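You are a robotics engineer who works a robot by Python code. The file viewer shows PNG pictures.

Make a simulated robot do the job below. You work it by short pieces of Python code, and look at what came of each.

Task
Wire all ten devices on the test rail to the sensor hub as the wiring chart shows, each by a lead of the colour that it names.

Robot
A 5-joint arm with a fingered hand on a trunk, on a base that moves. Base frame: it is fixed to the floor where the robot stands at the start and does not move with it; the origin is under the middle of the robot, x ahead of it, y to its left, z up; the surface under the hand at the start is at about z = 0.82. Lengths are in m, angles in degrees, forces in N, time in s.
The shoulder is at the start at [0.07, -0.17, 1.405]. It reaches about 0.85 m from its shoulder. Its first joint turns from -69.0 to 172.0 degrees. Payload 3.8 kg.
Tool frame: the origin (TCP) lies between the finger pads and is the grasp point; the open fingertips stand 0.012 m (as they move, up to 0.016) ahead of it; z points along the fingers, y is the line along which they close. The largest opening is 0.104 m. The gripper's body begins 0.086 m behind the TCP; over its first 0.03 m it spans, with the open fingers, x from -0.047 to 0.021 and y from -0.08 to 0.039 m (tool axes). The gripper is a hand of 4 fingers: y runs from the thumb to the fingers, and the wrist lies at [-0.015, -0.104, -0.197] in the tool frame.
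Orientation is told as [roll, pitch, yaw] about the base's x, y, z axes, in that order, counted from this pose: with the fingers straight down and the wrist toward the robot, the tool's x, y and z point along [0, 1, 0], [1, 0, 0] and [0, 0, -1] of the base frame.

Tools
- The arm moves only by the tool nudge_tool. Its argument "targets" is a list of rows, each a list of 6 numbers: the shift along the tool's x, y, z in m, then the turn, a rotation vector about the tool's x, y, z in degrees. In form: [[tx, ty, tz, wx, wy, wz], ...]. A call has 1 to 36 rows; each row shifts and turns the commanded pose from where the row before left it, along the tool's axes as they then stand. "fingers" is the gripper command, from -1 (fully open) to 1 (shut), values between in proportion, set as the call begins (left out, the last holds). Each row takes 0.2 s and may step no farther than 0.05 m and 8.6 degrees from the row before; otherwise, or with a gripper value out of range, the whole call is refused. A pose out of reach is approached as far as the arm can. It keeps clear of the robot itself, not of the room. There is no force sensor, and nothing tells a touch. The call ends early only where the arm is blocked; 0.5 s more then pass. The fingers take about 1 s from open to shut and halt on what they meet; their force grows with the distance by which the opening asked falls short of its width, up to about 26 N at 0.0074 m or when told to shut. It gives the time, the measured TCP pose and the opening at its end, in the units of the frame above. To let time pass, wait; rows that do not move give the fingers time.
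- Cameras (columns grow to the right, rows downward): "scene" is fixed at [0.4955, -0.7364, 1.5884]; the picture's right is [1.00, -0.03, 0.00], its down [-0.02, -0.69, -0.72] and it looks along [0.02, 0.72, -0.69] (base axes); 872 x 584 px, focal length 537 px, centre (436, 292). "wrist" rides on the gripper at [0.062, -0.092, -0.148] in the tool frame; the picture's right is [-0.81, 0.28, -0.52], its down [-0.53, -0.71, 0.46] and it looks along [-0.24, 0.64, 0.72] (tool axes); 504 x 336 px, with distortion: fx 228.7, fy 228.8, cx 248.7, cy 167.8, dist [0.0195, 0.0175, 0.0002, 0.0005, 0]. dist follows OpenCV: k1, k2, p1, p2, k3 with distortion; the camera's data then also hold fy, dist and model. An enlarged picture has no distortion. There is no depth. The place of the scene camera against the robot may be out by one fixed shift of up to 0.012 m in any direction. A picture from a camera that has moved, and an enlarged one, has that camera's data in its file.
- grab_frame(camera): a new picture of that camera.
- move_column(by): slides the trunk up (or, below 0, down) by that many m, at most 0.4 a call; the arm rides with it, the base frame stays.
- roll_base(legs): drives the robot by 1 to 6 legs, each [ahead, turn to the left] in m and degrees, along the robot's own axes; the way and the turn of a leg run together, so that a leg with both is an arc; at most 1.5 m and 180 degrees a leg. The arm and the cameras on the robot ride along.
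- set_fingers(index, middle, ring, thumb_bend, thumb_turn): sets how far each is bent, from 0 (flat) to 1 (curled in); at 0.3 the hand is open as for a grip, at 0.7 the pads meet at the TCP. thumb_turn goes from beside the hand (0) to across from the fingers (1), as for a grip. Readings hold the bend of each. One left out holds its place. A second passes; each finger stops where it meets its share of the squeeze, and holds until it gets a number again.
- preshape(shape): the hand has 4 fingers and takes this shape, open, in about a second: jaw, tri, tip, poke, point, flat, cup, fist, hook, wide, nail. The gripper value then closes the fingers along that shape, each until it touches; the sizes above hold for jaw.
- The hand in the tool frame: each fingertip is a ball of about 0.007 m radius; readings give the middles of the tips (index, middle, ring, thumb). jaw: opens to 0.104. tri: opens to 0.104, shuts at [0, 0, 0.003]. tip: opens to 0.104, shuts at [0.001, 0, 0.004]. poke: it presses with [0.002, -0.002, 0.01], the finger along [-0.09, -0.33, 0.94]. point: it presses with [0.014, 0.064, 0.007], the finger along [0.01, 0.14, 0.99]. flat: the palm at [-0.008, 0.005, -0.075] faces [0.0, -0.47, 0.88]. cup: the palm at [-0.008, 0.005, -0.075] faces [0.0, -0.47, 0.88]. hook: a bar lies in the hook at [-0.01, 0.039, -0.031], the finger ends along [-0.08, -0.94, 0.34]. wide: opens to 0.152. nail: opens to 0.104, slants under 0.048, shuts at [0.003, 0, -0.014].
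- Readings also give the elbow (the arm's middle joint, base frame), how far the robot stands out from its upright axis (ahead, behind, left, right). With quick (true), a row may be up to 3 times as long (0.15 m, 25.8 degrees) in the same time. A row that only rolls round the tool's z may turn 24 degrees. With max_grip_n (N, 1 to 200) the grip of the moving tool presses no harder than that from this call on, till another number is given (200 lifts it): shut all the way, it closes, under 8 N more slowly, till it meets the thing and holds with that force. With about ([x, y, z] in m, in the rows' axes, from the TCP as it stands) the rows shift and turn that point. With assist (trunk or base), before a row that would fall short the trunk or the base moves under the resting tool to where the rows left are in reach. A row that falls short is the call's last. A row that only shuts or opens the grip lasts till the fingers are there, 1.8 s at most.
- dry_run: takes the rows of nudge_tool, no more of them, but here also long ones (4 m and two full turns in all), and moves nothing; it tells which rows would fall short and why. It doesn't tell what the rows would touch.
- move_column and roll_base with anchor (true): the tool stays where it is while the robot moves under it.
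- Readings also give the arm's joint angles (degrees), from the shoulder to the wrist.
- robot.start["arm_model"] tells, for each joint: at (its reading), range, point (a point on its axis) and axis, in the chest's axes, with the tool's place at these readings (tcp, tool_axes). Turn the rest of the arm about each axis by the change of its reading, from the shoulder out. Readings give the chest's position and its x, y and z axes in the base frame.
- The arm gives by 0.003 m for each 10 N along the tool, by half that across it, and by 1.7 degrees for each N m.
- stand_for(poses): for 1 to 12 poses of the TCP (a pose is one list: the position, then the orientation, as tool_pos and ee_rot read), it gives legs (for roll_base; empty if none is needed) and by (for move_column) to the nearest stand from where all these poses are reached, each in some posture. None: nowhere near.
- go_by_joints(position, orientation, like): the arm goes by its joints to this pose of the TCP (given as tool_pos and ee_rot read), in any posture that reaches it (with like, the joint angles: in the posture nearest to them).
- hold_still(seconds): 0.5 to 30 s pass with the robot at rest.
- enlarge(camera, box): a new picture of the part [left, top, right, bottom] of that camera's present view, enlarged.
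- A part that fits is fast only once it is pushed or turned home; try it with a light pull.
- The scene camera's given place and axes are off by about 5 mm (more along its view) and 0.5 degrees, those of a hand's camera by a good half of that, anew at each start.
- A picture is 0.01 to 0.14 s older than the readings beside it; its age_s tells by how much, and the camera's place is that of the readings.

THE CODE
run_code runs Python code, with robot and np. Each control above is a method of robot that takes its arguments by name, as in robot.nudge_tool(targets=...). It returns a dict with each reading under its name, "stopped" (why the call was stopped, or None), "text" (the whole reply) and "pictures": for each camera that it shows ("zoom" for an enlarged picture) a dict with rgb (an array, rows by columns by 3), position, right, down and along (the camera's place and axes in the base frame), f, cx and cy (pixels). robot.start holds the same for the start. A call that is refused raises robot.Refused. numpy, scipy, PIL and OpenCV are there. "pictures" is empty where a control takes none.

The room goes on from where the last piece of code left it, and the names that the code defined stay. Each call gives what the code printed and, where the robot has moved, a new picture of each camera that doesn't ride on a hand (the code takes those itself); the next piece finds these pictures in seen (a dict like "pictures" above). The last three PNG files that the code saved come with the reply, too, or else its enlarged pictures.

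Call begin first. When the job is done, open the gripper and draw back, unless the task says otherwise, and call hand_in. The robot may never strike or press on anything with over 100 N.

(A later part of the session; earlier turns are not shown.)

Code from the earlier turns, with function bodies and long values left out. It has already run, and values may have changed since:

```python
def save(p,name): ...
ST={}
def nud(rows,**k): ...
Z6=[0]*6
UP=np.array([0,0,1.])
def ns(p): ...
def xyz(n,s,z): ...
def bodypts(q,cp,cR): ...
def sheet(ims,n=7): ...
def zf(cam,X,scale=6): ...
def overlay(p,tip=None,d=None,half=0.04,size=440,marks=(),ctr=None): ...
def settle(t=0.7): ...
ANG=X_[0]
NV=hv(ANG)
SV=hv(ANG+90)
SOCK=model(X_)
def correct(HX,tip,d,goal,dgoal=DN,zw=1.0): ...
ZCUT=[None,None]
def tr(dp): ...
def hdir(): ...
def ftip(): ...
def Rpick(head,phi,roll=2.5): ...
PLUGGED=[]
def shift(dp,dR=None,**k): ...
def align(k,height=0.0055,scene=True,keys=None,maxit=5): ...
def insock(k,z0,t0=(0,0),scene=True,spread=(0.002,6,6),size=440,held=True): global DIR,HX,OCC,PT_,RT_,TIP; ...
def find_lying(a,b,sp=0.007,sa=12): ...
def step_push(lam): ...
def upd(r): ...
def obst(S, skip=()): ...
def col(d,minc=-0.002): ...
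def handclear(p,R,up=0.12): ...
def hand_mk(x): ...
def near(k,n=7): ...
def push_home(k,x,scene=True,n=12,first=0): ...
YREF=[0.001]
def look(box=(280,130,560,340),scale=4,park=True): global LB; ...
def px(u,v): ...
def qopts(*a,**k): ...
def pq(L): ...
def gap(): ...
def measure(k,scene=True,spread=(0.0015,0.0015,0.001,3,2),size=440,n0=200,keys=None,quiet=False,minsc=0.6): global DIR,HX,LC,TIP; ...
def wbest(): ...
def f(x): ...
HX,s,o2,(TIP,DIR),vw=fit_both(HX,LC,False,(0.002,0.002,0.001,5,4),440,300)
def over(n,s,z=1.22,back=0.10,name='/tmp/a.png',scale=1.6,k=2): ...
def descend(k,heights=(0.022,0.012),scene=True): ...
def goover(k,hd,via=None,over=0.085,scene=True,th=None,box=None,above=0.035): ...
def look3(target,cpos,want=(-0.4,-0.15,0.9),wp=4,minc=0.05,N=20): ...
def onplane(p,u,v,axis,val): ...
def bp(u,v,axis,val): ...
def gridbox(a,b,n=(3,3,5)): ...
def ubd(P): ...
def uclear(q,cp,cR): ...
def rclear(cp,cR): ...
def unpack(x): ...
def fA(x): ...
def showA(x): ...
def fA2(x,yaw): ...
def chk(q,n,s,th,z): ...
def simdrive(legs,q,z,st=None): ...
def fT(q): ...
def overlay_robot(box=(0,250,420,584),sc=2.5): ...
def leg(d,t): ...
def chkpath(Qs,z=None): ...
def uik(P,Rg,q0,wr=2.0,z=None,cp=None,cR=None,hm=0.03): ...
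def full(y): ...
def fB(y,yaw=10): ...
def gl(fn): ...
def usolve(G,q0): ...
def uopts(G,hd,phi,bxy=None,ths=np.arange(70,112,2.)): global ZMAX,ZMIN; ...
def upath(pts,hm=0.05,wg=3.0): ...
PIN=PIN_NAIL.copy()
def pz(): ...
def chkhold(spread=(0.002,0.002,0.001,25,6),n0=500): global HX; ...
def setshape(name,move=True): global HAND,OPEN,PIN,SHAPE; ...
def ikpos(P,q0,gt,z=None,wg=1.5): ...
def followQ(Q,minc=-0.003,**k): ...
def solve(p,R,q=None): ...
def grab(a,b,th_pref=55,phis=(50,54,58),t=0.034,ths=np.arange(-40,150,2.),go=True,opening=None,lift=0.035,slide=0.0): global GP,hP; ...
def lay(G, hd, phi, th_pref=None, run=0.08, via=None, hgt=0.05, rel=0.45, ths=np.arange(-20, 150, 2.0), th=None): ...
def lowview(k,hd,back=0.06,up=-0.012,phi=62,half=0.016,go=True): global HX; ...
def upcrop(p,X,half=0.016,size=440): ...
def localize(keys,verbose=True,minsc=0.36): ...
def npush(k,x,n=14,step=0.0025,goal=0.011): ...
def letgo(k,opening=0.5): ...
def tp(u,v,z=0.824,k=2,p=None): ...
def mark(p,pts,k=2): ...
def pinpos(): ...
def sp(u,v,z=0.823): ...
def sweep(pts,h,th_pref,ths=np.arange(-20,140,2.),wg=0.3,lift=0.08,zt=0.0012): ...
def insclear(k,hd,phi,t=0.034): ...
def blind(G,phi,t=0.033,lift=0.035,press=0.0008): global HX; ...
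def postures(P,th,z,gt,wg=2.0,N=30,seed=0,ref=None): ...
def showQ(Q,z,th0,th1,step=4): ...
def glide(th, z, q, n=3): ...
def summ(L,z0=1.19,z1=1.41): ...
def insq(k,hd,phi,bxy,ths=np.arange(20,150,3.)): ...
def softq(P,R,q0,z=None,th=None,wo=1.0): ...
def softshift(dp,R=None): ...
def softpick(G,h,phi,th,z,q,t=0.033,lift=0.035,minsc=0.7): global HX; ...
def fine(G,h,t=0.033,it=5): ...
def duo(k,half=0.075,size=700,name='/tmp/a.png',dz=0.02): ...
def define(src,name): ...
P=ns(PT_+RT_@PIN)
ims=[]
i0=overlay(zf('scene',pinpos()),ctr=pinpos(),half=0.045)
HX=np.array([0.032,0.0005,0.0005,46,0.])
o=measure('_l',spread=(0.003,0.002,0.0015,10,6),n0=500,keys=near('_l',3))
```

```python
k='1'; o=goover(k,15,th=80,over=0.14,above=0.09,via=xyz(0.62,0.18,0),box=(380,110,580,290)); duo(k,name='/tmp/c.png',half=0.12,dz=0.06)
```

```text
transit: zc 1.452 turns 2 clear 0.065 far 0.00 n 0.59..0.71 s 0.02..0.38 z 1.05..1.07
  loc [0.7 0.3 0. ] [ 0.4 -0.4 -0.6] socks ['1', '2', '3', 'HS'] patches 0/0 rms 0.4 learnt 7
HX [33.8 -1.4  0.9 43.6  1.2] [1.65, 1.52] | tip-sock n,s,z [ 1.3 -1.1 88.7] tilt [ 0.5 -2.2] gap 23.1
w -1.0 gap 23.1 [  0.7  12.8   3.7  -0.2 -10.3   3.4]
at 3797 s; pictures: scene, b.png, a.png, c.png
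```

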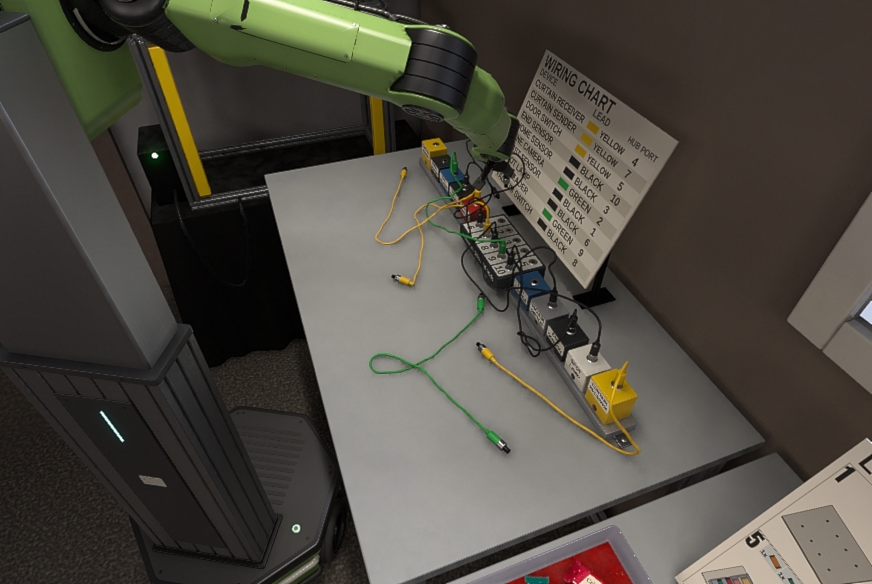

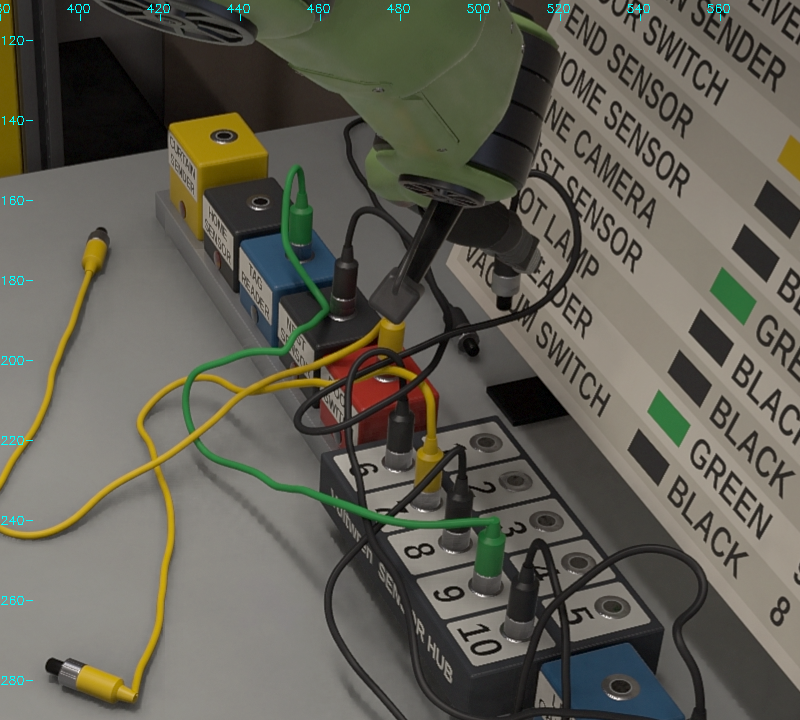

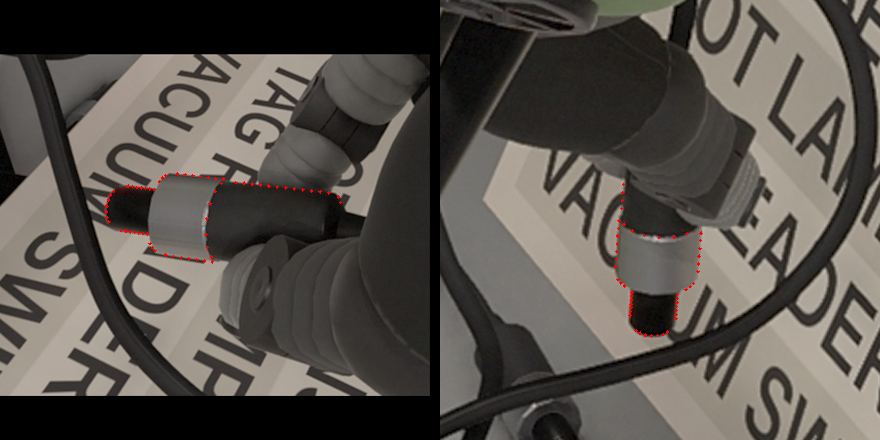

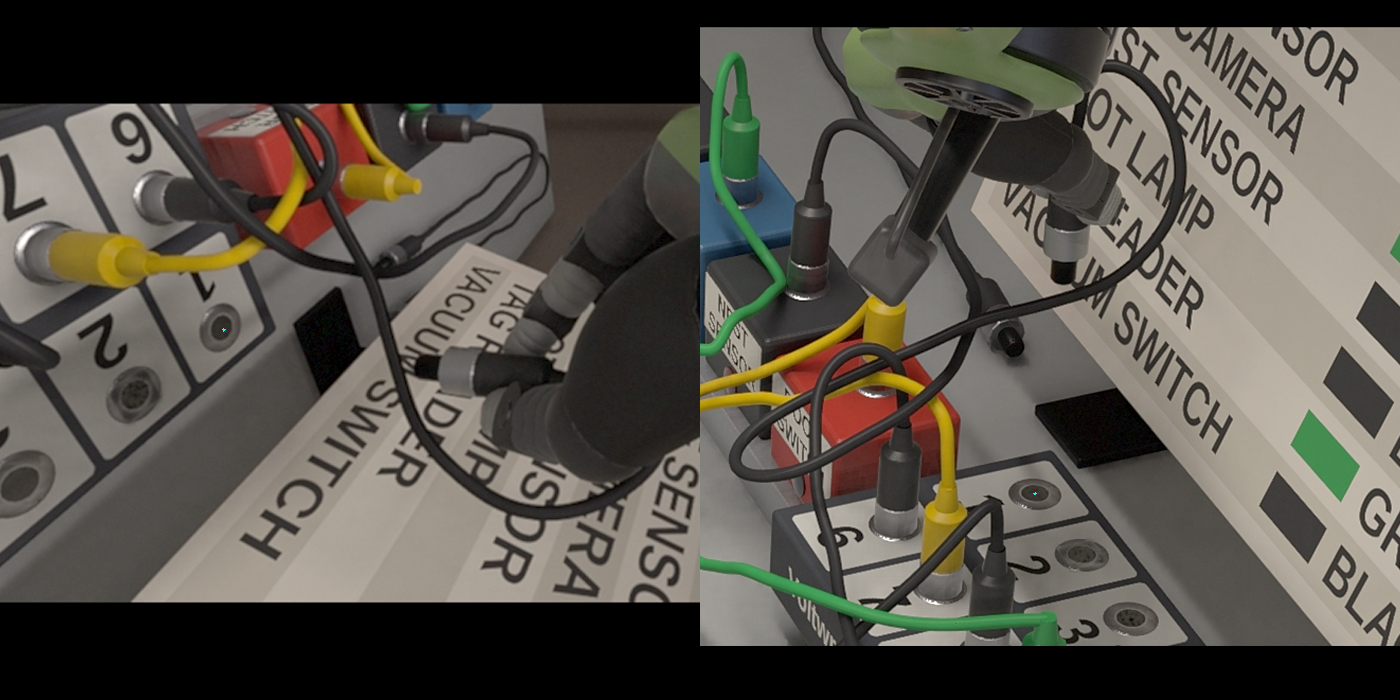

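```python
col(0.04)
for i in range(3): softshift(-SV*0.033-NV*0.005)
settle(0.8); print(ns(pinpos()),gap()); duo(k,name='/tmp/c.png',half=0.14,dz=0.08)
```

```text
[ 0.7037 -0.0773  1.0366] 24.8
at 3804 s; pictures: scene, c.png
```

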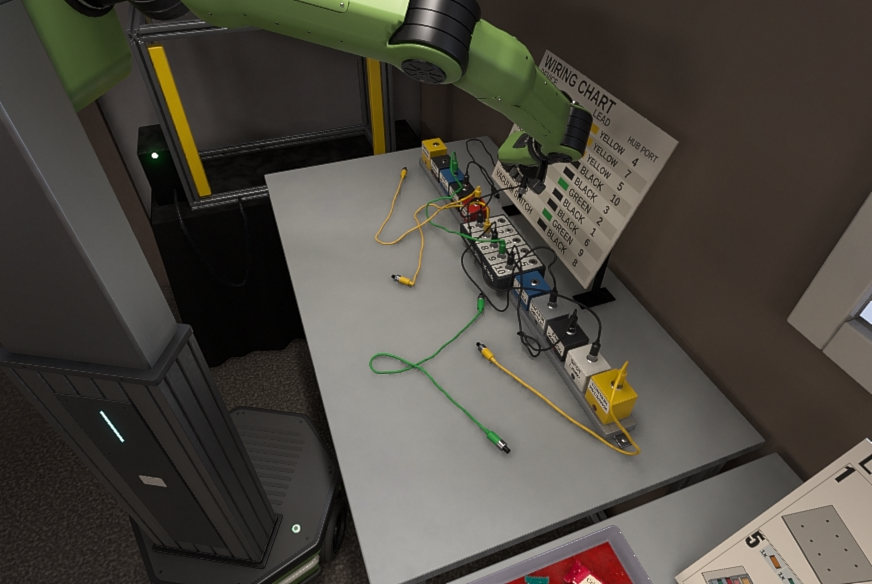

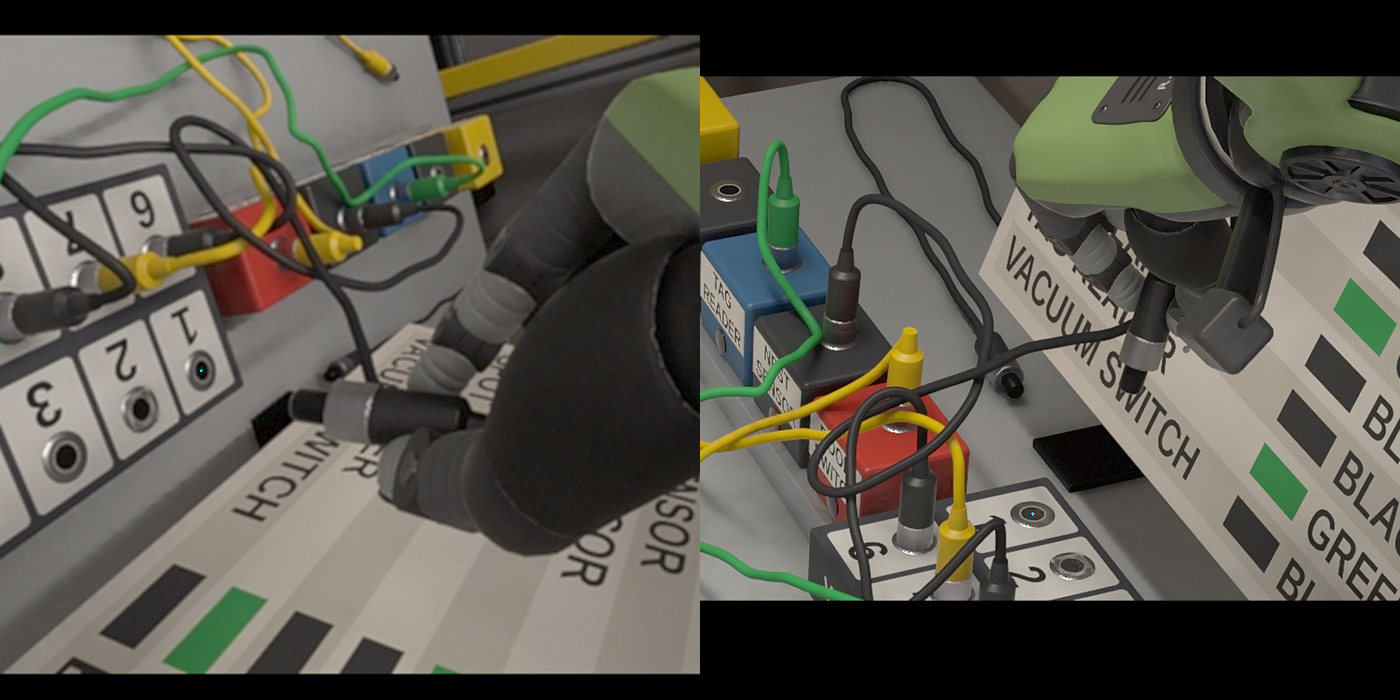

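```python
ZCUT[1]=None; o=measure(k,quiet=True,scene=True)
correct(HX,TIP,DIR,SOCK[k]+UP*0.085-SV*0.055+NV*0.004); a,d=hand_mk(HX); TIP,DIR=ST['p']+ST['R']@a,ST['R']@d
correct(HX,TIP,DIR,SOCK[k]+UP*0.055-SV*0.02+NV*0.004); TIP,DIR=ST['p']+ST['R']@a,ST['R']@d
correct(HX,TIP,DIR,SOCK[k]+UP*0.032); o=measure(k); print(np.degrees(np.arctan2(hdir()[1],hdir()[0]))-ANG); save(sheet(o,len(o)),'/tmp/b.png'); duo(k,half=0.09,dz=0.04)
S=bodypts(ST['q'],ST['cp'],ST['cR']); print(np.round(obst(S-[0,0,0.044,0])[:20]*1000))
```

```text
HX [34.1 -1.1  0.8 45.1  1. ] [1.49, 1.71] | tip-sock n,s,z [ -22.2 -101.4  129.9] tilt [-14.   -2.6] gap 24.8
  loc [ 1.4  1.3 -0.3] [ 0.3 -0.8  0.1] socks ['1', '2'] patches 2/2 rms 0.6 learnt 0
HX [34.  -1.6  0.4 45.1  0.9] [1.61, 0.86] | tip-sock n,s,z [-0.1 -2.3 30.6] tilt [ 0.1 -0.1] gap 24.8
29.197546492079216
[14. 13. 14. -1. 10. 21. 30. 27. 17. 22. 15. 24. 30. 38. 40. 21. 37. 56. 35. 85.]
at 3812 s; pictures: scene, b.png, a.png
```

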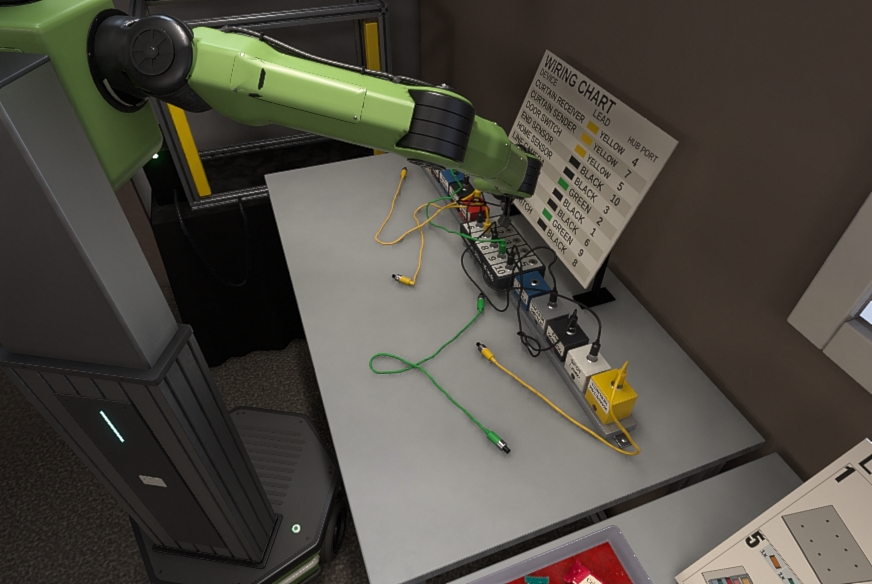

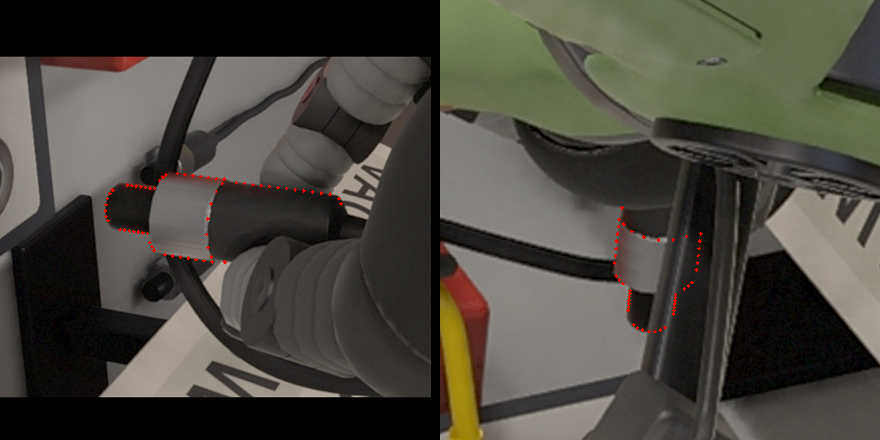

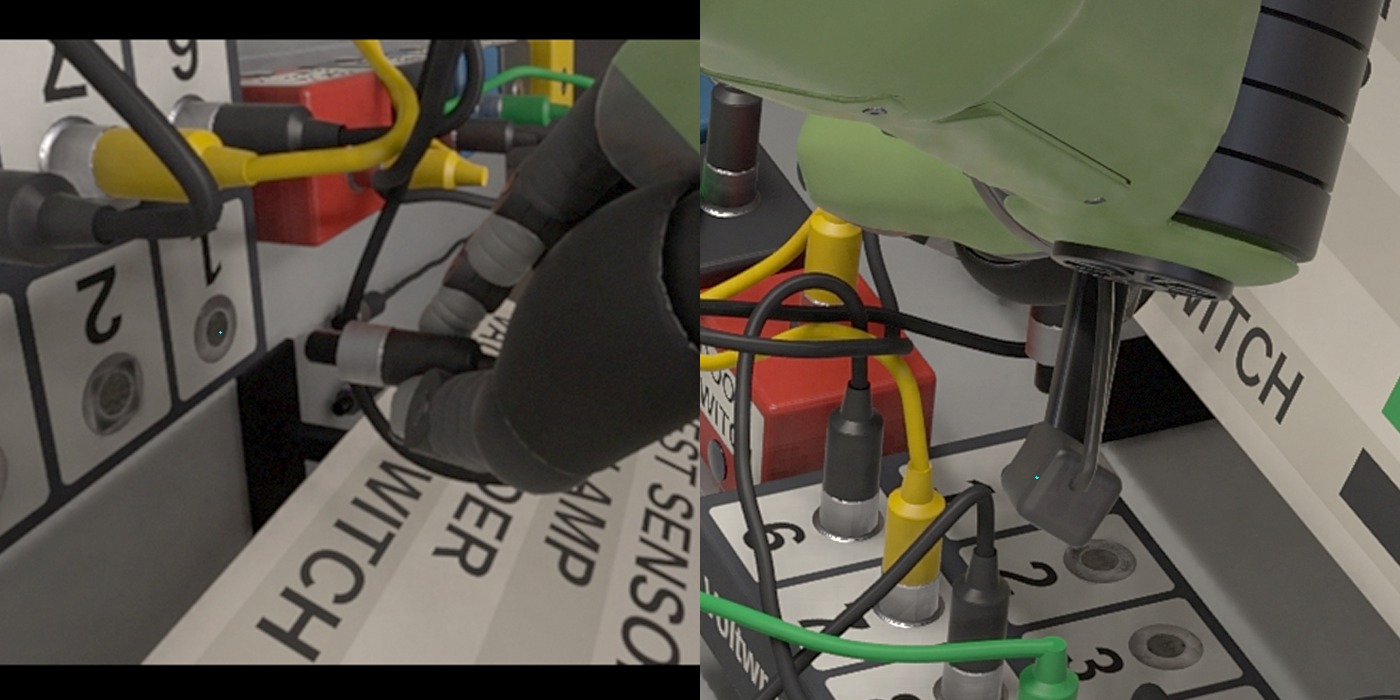

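```python
define('''
def repose(k,hd,dz):
    p,R=ins_pose(k,hd,HX,dz); q,z=solve(p,R,ST['q'].copy()); d=z-ST['cp'][2]; n=max(1,int(np.ceil(max(np.abs(q-ST['q']).max()/12,abs(d)/0.015)))); q0,z0=ST['q'].copy(),ST['cp'][2]
    for i in range(1,n+1):
        qq=q0+(q-q0)*i/n
        if d>0: col(d/n)
        followQ([ST['q']+(qq-ST['q'])*t for t in(0.34,0.67,1)],step=0.008)
        if d<0: col(d/n)
    settle(0.5)
def headnow2(): return float(np.degrees(np.arctan2(hdir()[1],hdir()[0]))-ANG)
''','repose')
repose(k,12,0.03); o=measure(k); print(headnow2()); save(sheet(o,len(o)),'/tmp/b.png'); duo(k,half=0.07,dz=0.03)
S=bodypts(ST['q'],ST['cp'],ST['cR']); print(np.round(obst(S-[0,0,ns(TIP-SOCK[k])[2]+0.012,0])[:20]*1000))
```

```text
loc [ 0.4 -0.1  0.7] [ 0.1 -1.   0.4] socks ['3'] patches 2/2 rms 0.3 learnt 0
HX [34.3 -0.7  1.  47.9 -1.2] [1.4, 1.09] | tip-sock n,s,z [ 0.8  0.3 28.5] tilt [-2.3 -2.4] gap 24.8
11.396722232716805
[16. 15. 18. 17. 15. 26. 23. 15. 11. 23. 24. 26. 40. 40. 43. 22. 39. 58. 65. 92.]
at 3818 s; pictures: scene, b.png, a.png
```

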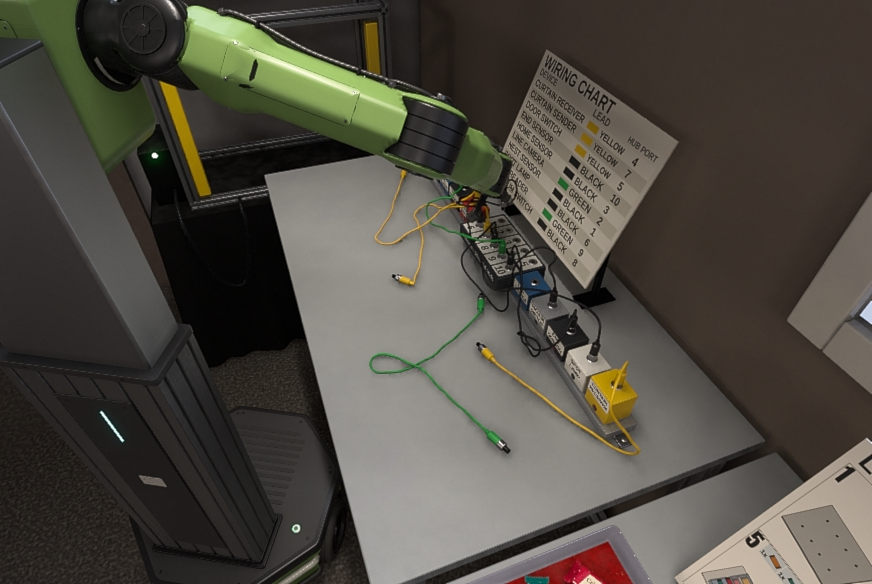

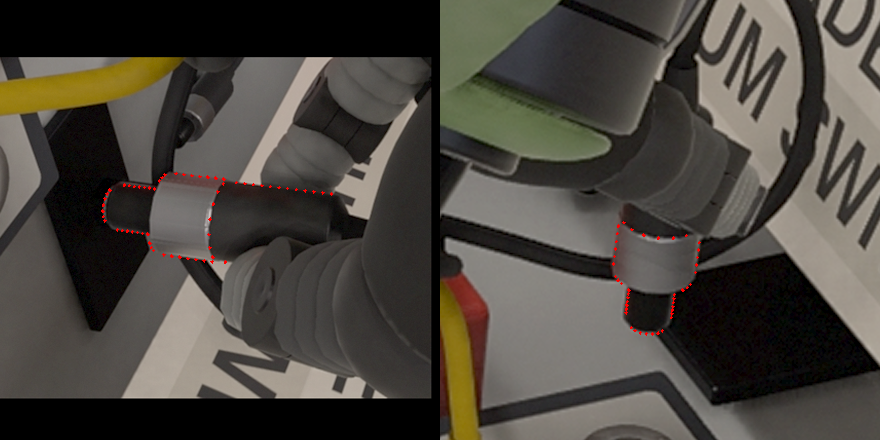

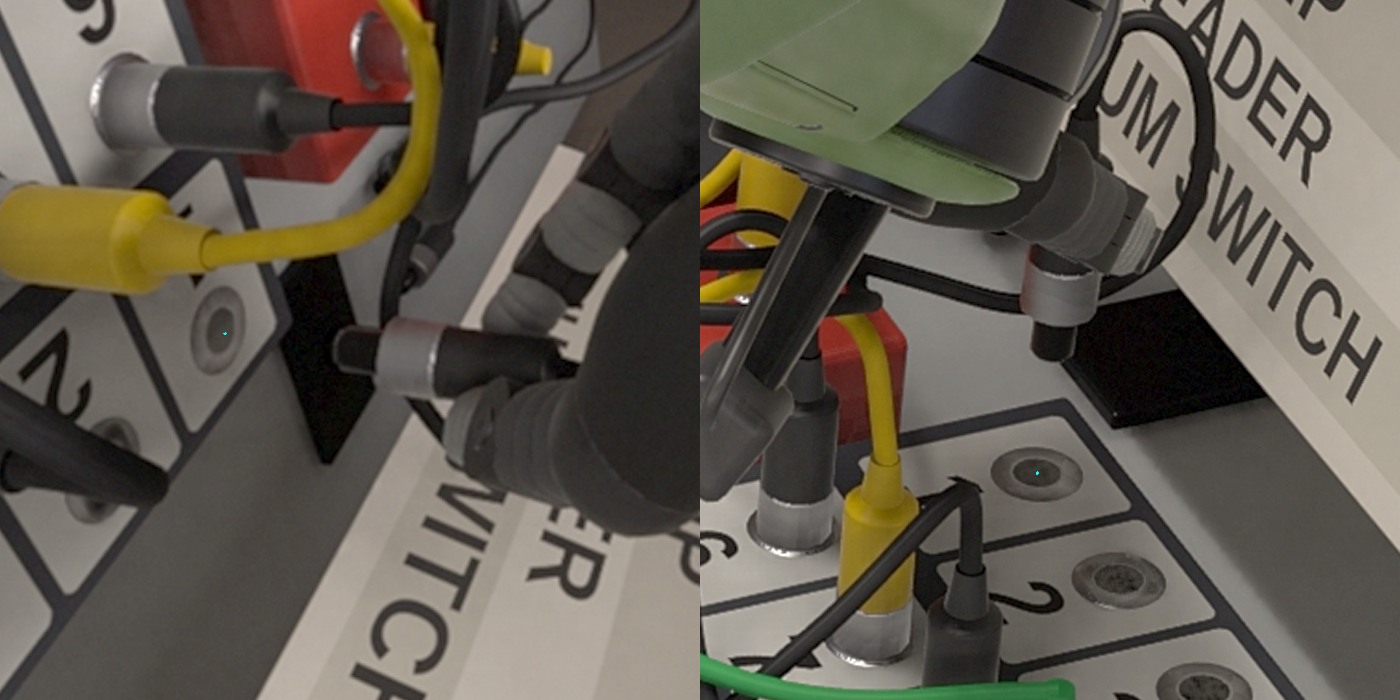

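```python
o=descend(k,heights=(0.013,)); o=align(k,height=0.004) or o; print(headnow2(),wbest(),ftip()); save(sheet(o,len(o)),'/tmp/a.png')
S=bodypts(ST['q'],ST['cp'],ST['cR']); print(np.round(obst(S-[0,0,ns(TIP-SOCK[k])[2]+0.012,0])[:20]*1000))
```

```text
HX [34.2 -1.2  0.5 45.5  1.6] [1.49, 0.71] | tip-sock n,s,z [ 0.9 -0.6 13.1] tilt [1.8 3. ] gap 24.8
HX [34.1 -1.   0.7 46.6 -1.5] [1.38, 1.0] | tip-sock n,s,z [ 0.6 -1.4  4.1] tilt [-0.5 -3. ] gap 25.6
HX [33.6 -2.   0.1 45.8 -1.6] [0.85, 0.74] | tip-sock n,s,z [-0.5 -1.6  4.2] tilt [ 0.7 -0.1] gap 25.6
HX [32.9 -3.1 -0.7 44.1 -0.6] [0.94, 0.74] | tip-sock n,s,z [-1.2 -1.   4.8] tilt [2.2 1.4] gap 25.6
HX [34.1 -1.1  0.7 46.6 -1.9] [1.37, 1.05] | tip-sock n,s,z [1.2 0.8 3.3] tilt [-2.2 -1.9] gap 25.6
HX [33.2 -3.1 -0.7 44.2 -0.5] [0.6, 0.71] | tip-sock n,s,z [-0.8  0.1  5.2] tilt [2.  2.3] gap 25.6
19.65437538416241 -1.1 [  1.9  13.6   3.6  -0.6 -12.    3.1]
[15. 14. 20.  9. 12. 24. 24. 16. 10. 21. 19. 23. 35. 37. 42. 21. 36. 53. 54. 81.]
at 3831 s; pictures: scene, a.png
```

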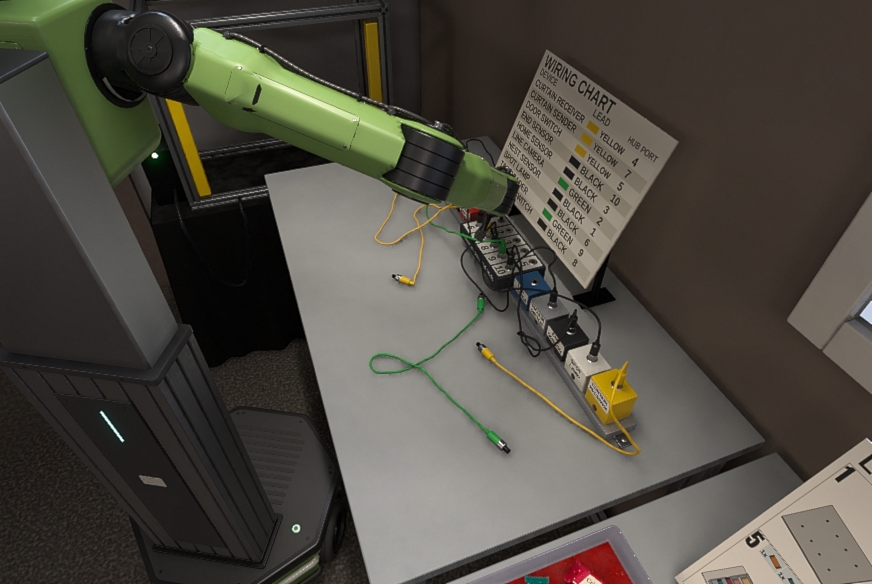

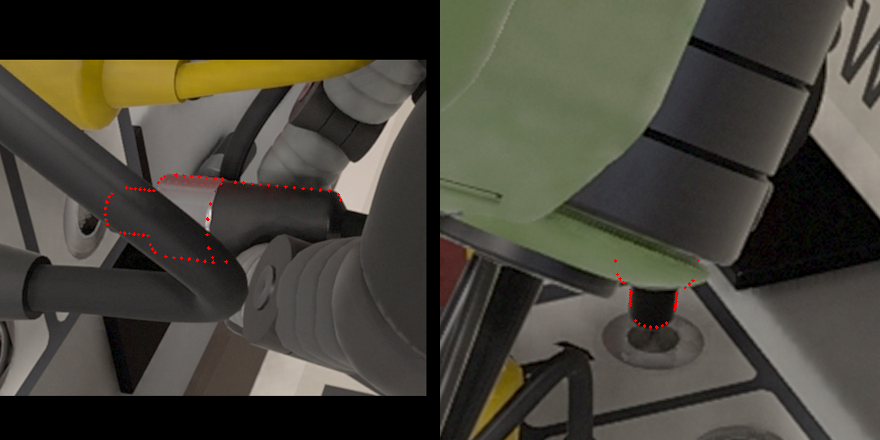

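```python
HX=np.array([0.0341,-0.0011,0.0007,46.6,-1.2]); repose(k,9.5,0.007)
define('''
def align3(k,height=0.004,maxit=4,scene=True):
    ZCUT[1]=SOCK[k][2]+0.001
    for i in range(maxit+1):
        o=measure(k,scene=scene,quiet=i>0,spread=(0.001,0.001,0.001,2,2),minsc=0.5); e=ns(TIP-SOCK[k])
        if (np.linalg.norm(e[:2])<0.0007 and e[2]<height+0.0035) or i==maxit: break
        if e[2]<height+0.0035 and np.linalg.norm(e[:2])<0.0025: tr(-0.8*(TIP-SOCK[k])*[1,1,0])
        else: shift(SOCK[k]+UP*height-TIP)
        settle(0.5)
    save(sheet(o,len(o)),'/tmp/a.png'); print('head %.1f'%headnow2(),'w',wbest(),ftip()); return np.linalg.norm(e[:2])<0.001
''','align3')
print(align3(k))
```

```text
loc [-0.2  0.  -0.8] [-0.3  0.4  0.1] socks ['3'] patches 1/1 rms 0.1 learnt 0
HX [33.9 -1.3  0.6 46.4 -2.1] [1.43, 0.81] | tip-sock n,s,z [-0.3 -1.1  5.2] tilt [ 0.6 -0.7] gap 25.6
HX [34.  -1.2  0.7 46.7 -2.3] [1.38, 0.81] | tip-sock n,s,z [-0.3 -1.3  5.1] tilt [ 0.3 -0.9] gap 25.6
HX [33.5 -1.9  0.2 46.2 -2.6] [1.32, 0.83] | tip-sock n,s,z [-0.4 -0.8  5.9] tilt [ 0.7 -1.2] gap 25.6
HX [33.6 -1.8  0.3 46.3 -2.7] [1.36, 0.87] | tip-sock n,s,z [-0.3 -0.7  5.8] tilt [ 0.6 -1.2] gap 25.6
HX [33.7 -1.6  0.4 46.5 -2.9] [1.34, 0.83] | tip-sock n,s,z [-0.3 -0.7  5.8] tilt [ 0.4 -1.5] gap 25.6
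head 10.7 w -1.1 [  1.9  13.6   3.6  -0.6 -12.    3.1]
True
at 3838 s; pictures: scene, a.png
```

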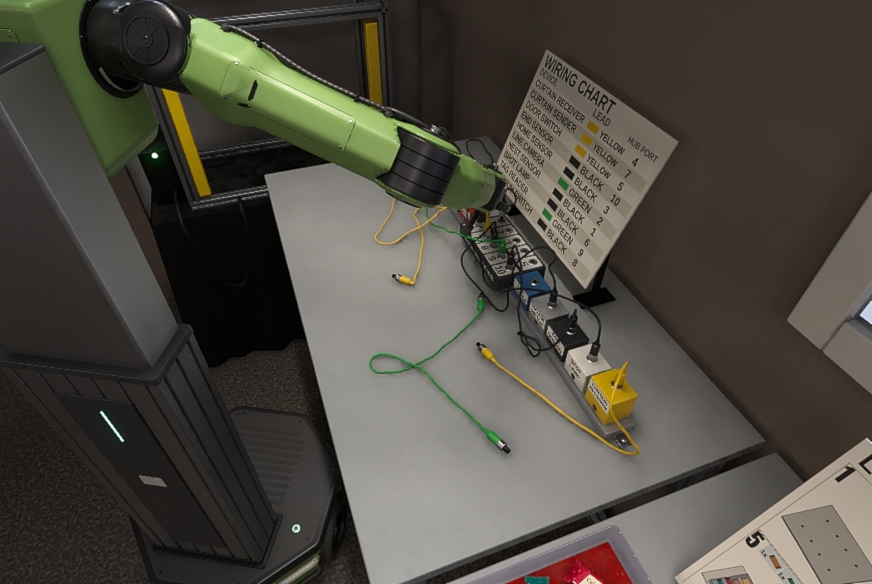

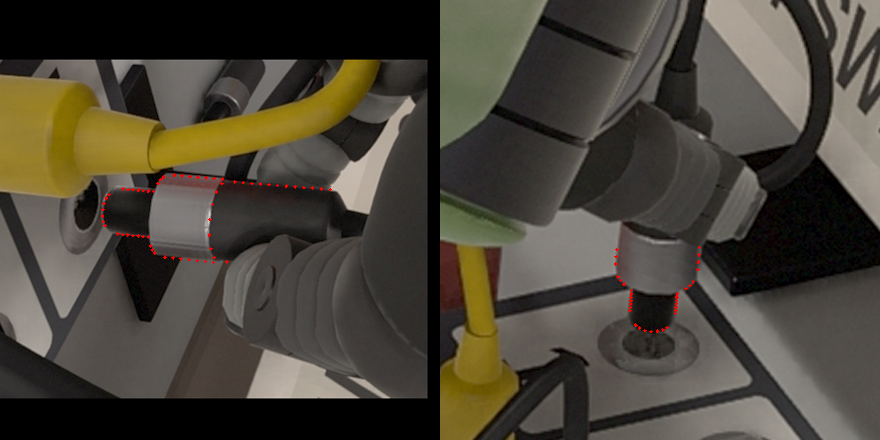

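```python
L=localize(near(k,5),teach=True); nud([Z6],fingers=1,max_grip_n=13); tr(SV*0.0006); settle(0.5); x=enter2(k,goal=0.0056)
```

```text
loc [ 0.6 -0.1 -0.3] [-0.1 -0.6  0.4] socks ['3'] patches 1/1 rms 0.5 learnt 4
1 depth 2.2 tilt n -2.3 s -1.8 [0.9, 0.46] HX [34.   0.4  0.5 49.2 -2.7] tool [-1.1  0.3 34.5] [  1.4  11.9   4.3  -0.1 -12.1   3.5]
1 depth 3.0 tilt n -1.4 s -2.8 [0.76, 0.42] HX [33.7  1.3  0.9 48.7 -3.9] tool [-2.5  0.4 33.4] [  1.1  12.5   4.7  -2.4 -12.2   3.7]
1 depth 3.1 tilt n 0.4 s -2.6 [0.68, 0.41] HX [33.   0.5  0.7 46.8 -4. ] tool [-2.9  0.4 32.6] [  1.1  12.5   4.7  -2.  -11.2   3.1]
1 depth 5.3 tilt n -1.5 s -3.8 [0.58, 0.32] HX [33.6  1.5  1.6 48.7 -5. ] tool [-2.7 -0.1 31.1] [  0.8  13.3   5.4  -2.  -11.2   3.1]
1 depth 5.3 tilt n -1.5 s -3.8 [0.58, 0.31] HX [33.6  1.5  1.6 48.8 -4.9] tool [-2.6 -0.1 31.1] [  0.8  13.3   5.4  -2.  -11.2   3.1]
1 depth 6.0 tilt n -1.3 s -2.8 [0.58, 0.25] HX [33.3  1.2  1.4 48.5 -3.9] tool [-2.4 -0.4 30.2] [  0.8  13.3   5.4  -2.  -11.2   3.1]
at 3848 s; pictures: scene, a.png
```

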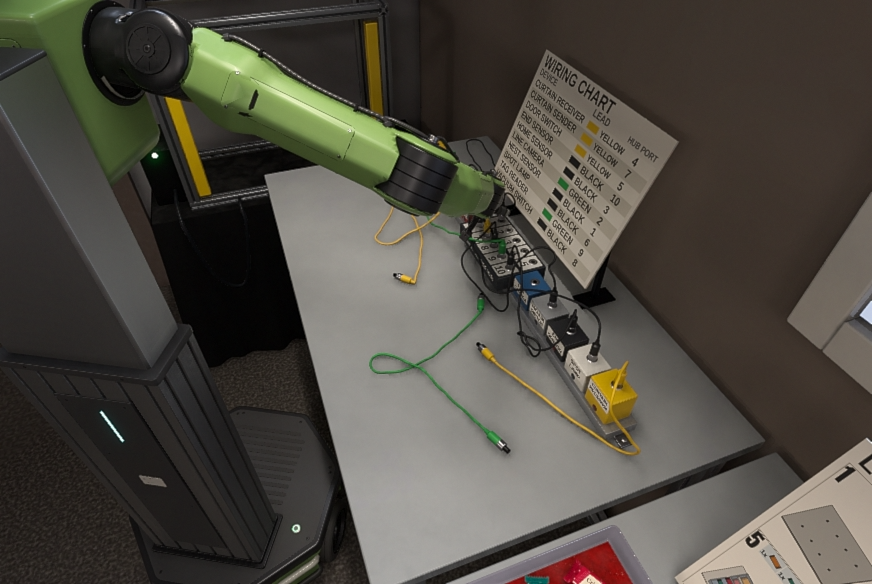

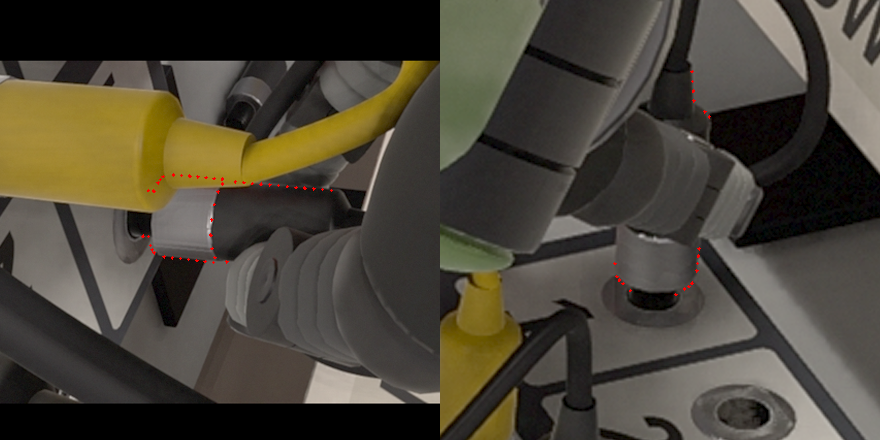

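```python
YREF[0]=0.001; x,o=push_home(k,x,n=9); save(np.hstack(o+[upcrop(zf('wrist',SOCK[k],6),SOCK[k]+UP*0.004)]),'/tmp/a.png')
```

```text
1 depth 6.3 tilt n -0.6 s -2.4 [0.55, 0.26] HX [33.1  1.9  1.8 47.7 -3.8] tool [-3.6 -1.1 29.6] [ 0.7 12.   5.4 -2.8 -9.7  2.6]
1 depth 6.4 tilt n 0.6 s 0.8 [0.62, 0.29] HX [33.   2.   1.9 46.5 -1.1] tool [-4.3 -2.8 29.3] [ 0.7 12.   5.4 -2.8 -9.7  2.6]
1 depth 7.4 tilt n -0.8 s -0.3 [0.63, 0.26] HX [32.3  0.9  1.6 48.2 -1.9] tool [-2.4 -2.  27.7] [ 0.7 12.   5.4 -2.8 -9.7  2.6]
1 depth 7.6 tilt n -0.9 s -0.3 [0.61, 0.25] HX [32.4  0.9  1.8 48.3 -1.9] tool [-2.3 -2.2 27.5] [-0.4 11.4  4.8 -2.8 -9.7  2.6]
1 depth 7.2 tilt n 0.0 s 1.4 [0.61, 0.25] HX [32.3  1.3  1.6 47.1 -0.4] tool [-3.3 -2.7 27.8] [-0.4 11.4  4.8 -2.8 -9.7  2.6]
1 depth 9.2 tilt n -1.6 s -0.2 [0.58, 0.25] HX [32.6  2.1  2.1 48.8 -1.6] tool [-3.2 -2.5 26.2] [-0.4 11.4  4.8 -2.8 -9.7  2.6]
1 depth 9.5 tilt n -0.8 s 0.7 [0.58, 0.2] HX [32.6  1.8  1.9 47.9 -0.9] tool [-3.3 -2.7 25.9] [-0.4 11.4  4.8 -2.8 -9.7  2.6]
1 depth 10.2 tilt n -2.8 s -0.1 [0.57, 0.2] HX [33.2  3.2  2.9 50.6 -1.3] tool [-3.9 -3.3 25.8] [ 0.3 12.8  4.8 -2.8 -9.7  2.6]
1 depth 10.2 tilt n -1.9 s 0.8 [0.48, 0.2] HX [32.1  1.4  1.7 49.6 -0.5] tool [-2.6 -2.6 24.6] [ 0.1 12.3  4.9 -2.8 -9.7  2.6]
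at 3862 s; pictures: scene, a.png
```

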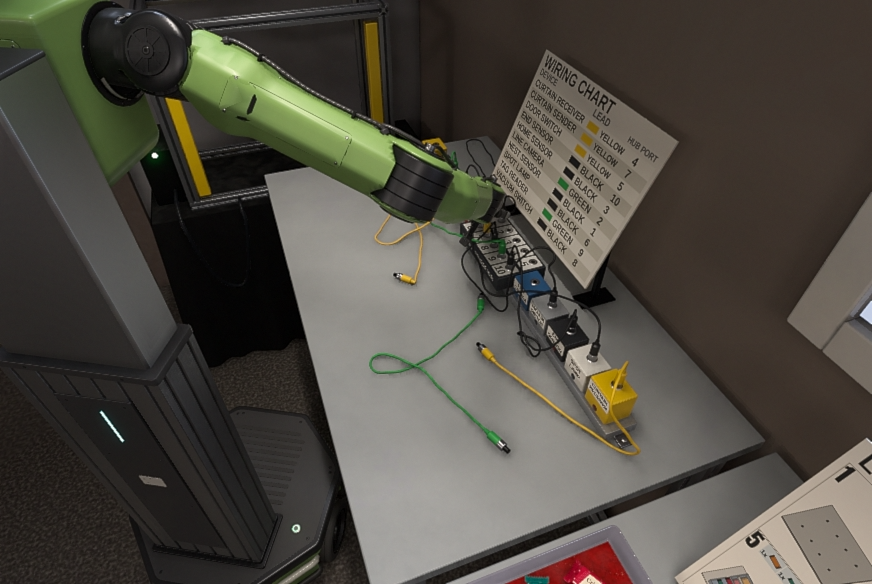

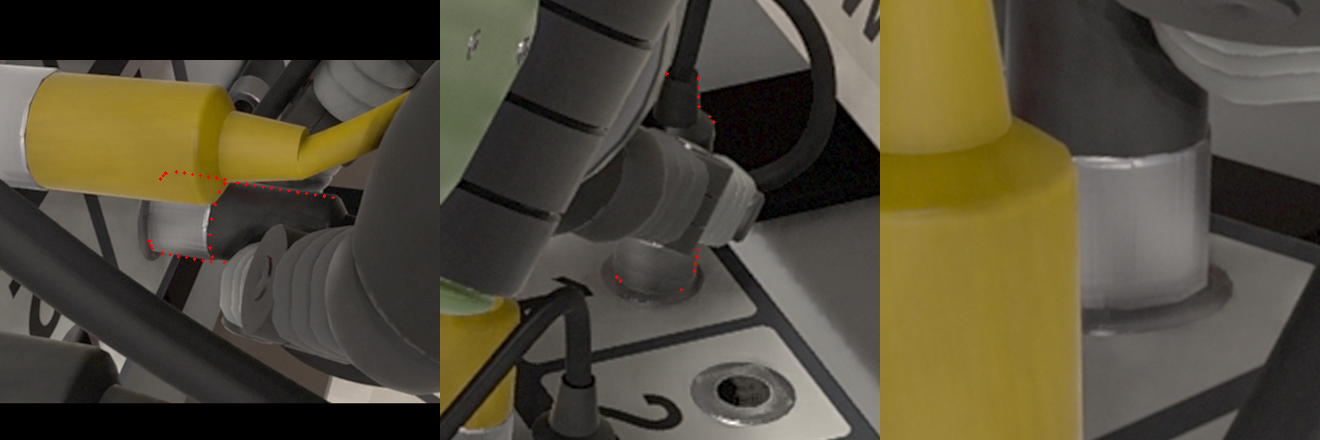

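```python
ims=[upcrop(zf('wrist',SOCK[k],6),SOCK[k]+UP*0.004)]
for i in range(2):
    step_push(0.0003); x,o=insock(k,x[0]+0.0005,x[1:3],spread=(0.002,4,4)); ims.append(upcrop(zf('wrist',SOCK[k],6),SOCK[k]+UP*0.004))
    if abs(HX[1]-0.0005)>0.0035: break
save(np.hstack(ims),'/tmp/a.png')
```

```text
1 depth 9.3 tilt n -2.6 s -4.2 [0.45, 0.17] HX [29.8  1.9  3.3 51.1 -5.3] tool [-2.4 -2.5 23.5] [ 0.5 13.8  5.5 -2.8 -9.7  2.6]
1 depth 9.4 tilt n -1.9 s -0.8 [0.38, 0.18] HX [30.1  1.6  2.8 49.9 -2.1] tool [-2.6 -3.1 23.5] [ 0.5 13.8  5.5 -2.8 -9.7  2.6]
at 3865 s; pictures: scene, a.png
```

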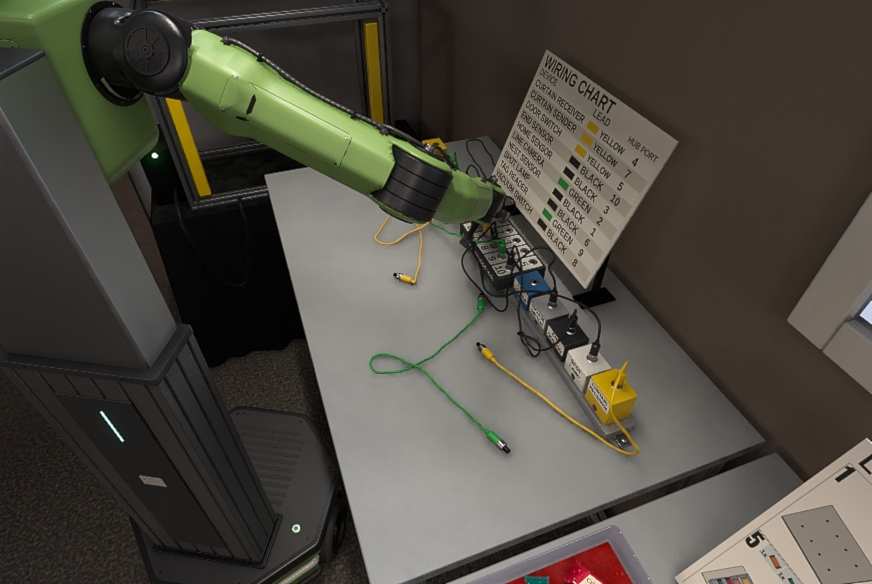

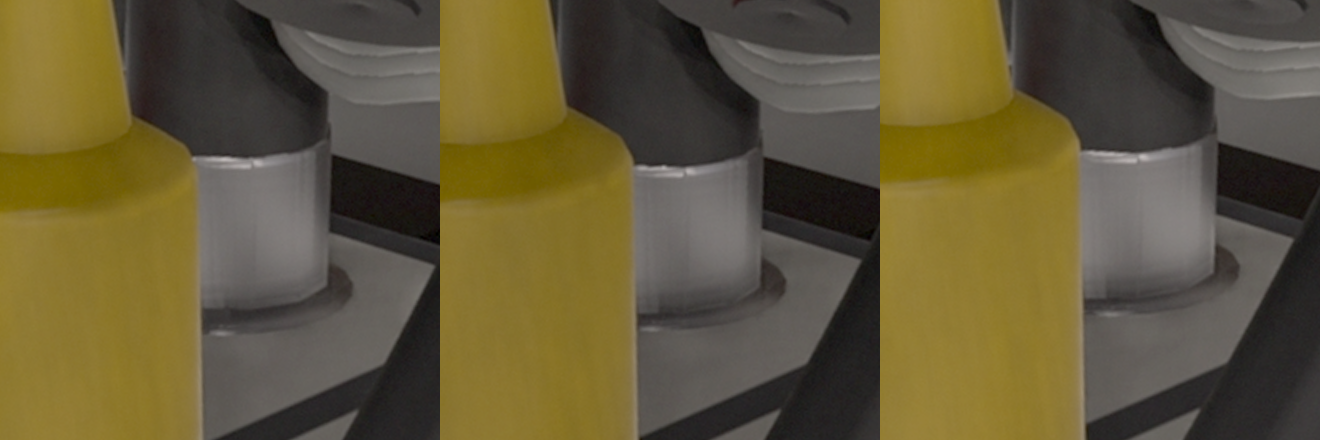

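```python
define('''
def letgo2(k,opening=0.56):
    shift(lead()*0.002+UP*0.002); nud([Z6]*3,fingers=opening); settle(0.5); im=upcrop(zf('wrist',SOCK[k],6),SOCK[k]+UP*0.004); save(im,'/tmp/b.png')
    y=ST['R'][:,1]*[1,1,0]; e=(SOCK[k]-pinpos())@y; shift(y*np.clip(e,-0.005,0.005)+UP*0.008); h=hdir(); col(0.012); shift(-h*0.012+UP*0.008); col(0.02); shift(-h*0.015+UP*0.01); col(min(0.08,1.483-ST['cp'][2])); settle(0.5)
    if k not in PLUGGED: PLUGGED.append(k)
''','letgo2')
letgo2(k); look((340,130,620,400),4); print(PLUGGED)
```

```text
['10', 'ES', '6', '7', '8', '9', 'TR', 'CR', 'VS', 'SL', 'DS', 'NS', '1']
at 3881 s; pictures: scene, b.png, a.png
```

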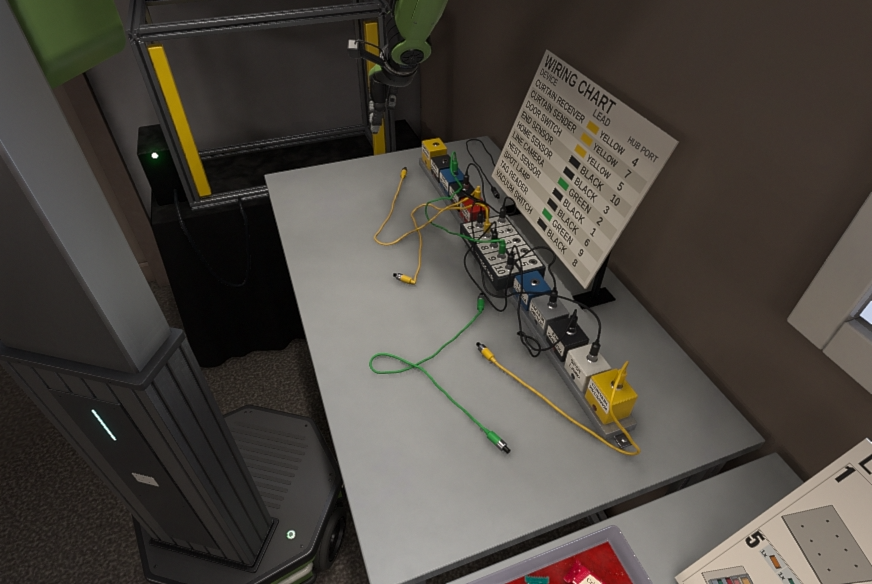

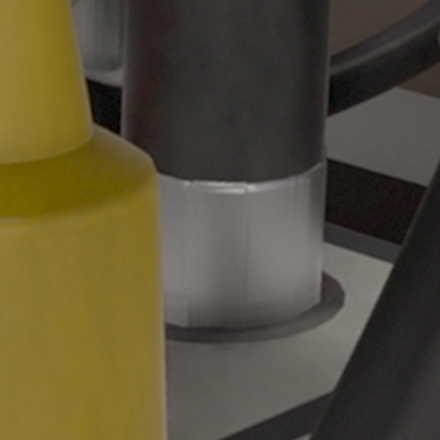

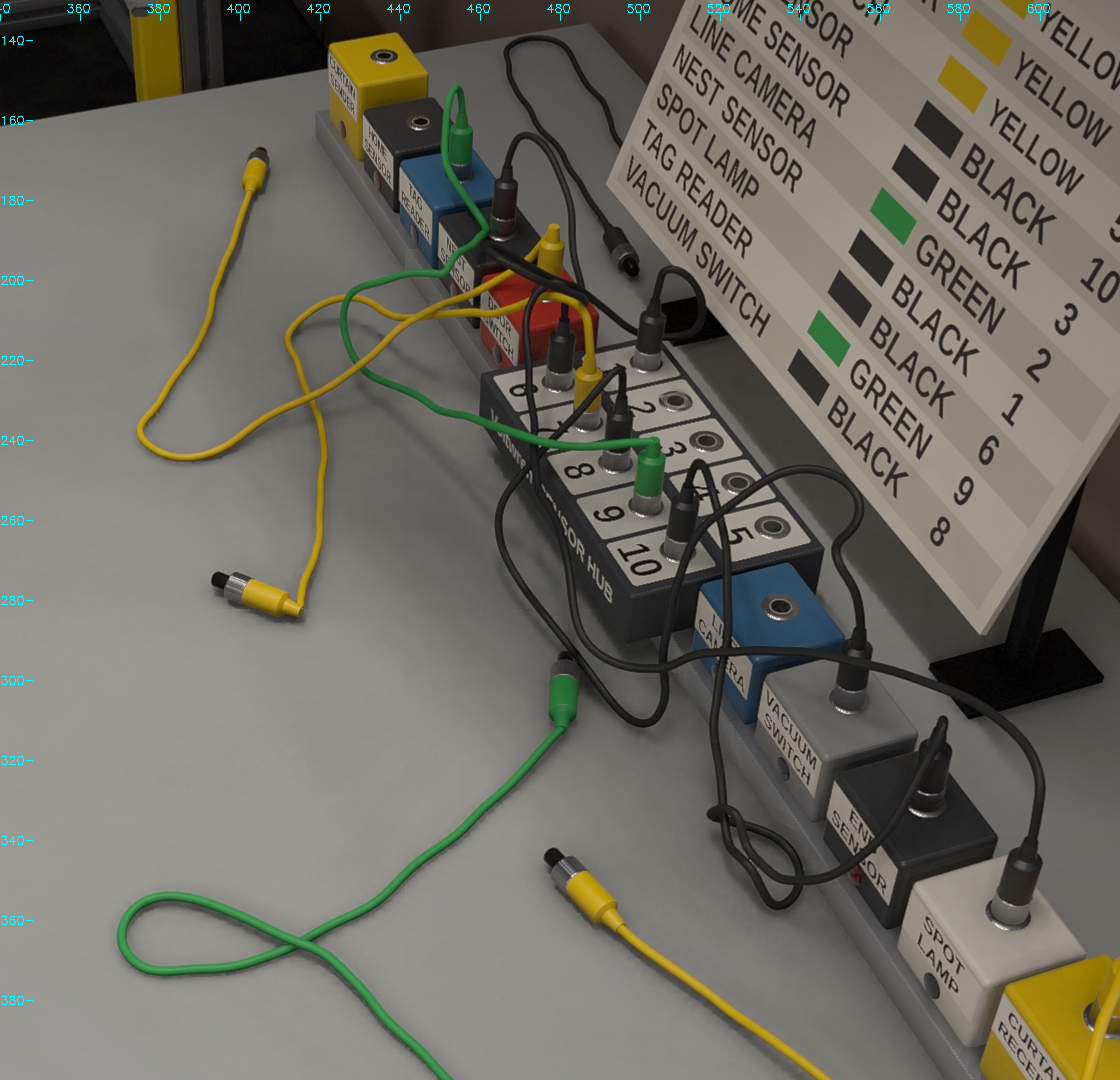

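```python
G,h,o=find_lying(px(566,660),px(563,715)); save(o[0],'/tmp/b.png')
for phi in(50,55): L=qopts(G,h,phi,np.arange(20,120,2.)); print(phi,round(handclear(G-Rpick(h,phi)@PIN,Rpick(h,phi)),3)); pq(L[::3])
upd(robot.roll_base(legs=[[0,-35]])); pv=over(0.62,-0.17,z=1.2,back=0.10,scale=1.5,k=3)
```

```text
plug [ 0.5838 -0.1678  0.8271] head 81.8 [1.47]
50 0.007
  th 50 z 1.175 [-40.  86. 119. -41. 153.] m 19 g 1.6
55 0.011
  th 50 z 1.174 [-47.  99. 120. -44. 165.] m 7 g 2.4
  th 56 z 1.244 [-40.  72. 111. -41. 140.] m 26 g 1.1
look (np.float64(0.04479071869148628), array([ 22.5311,  21.3604,  87.6053, -88.4163, -27.8329]), np.float64(0.12422646524019024)) tool [ 0.534 -0.39   1.069] cam [ 0.469 -0.269  1.192]
at 3889 s; pictures: scene, b.png, a.png
```

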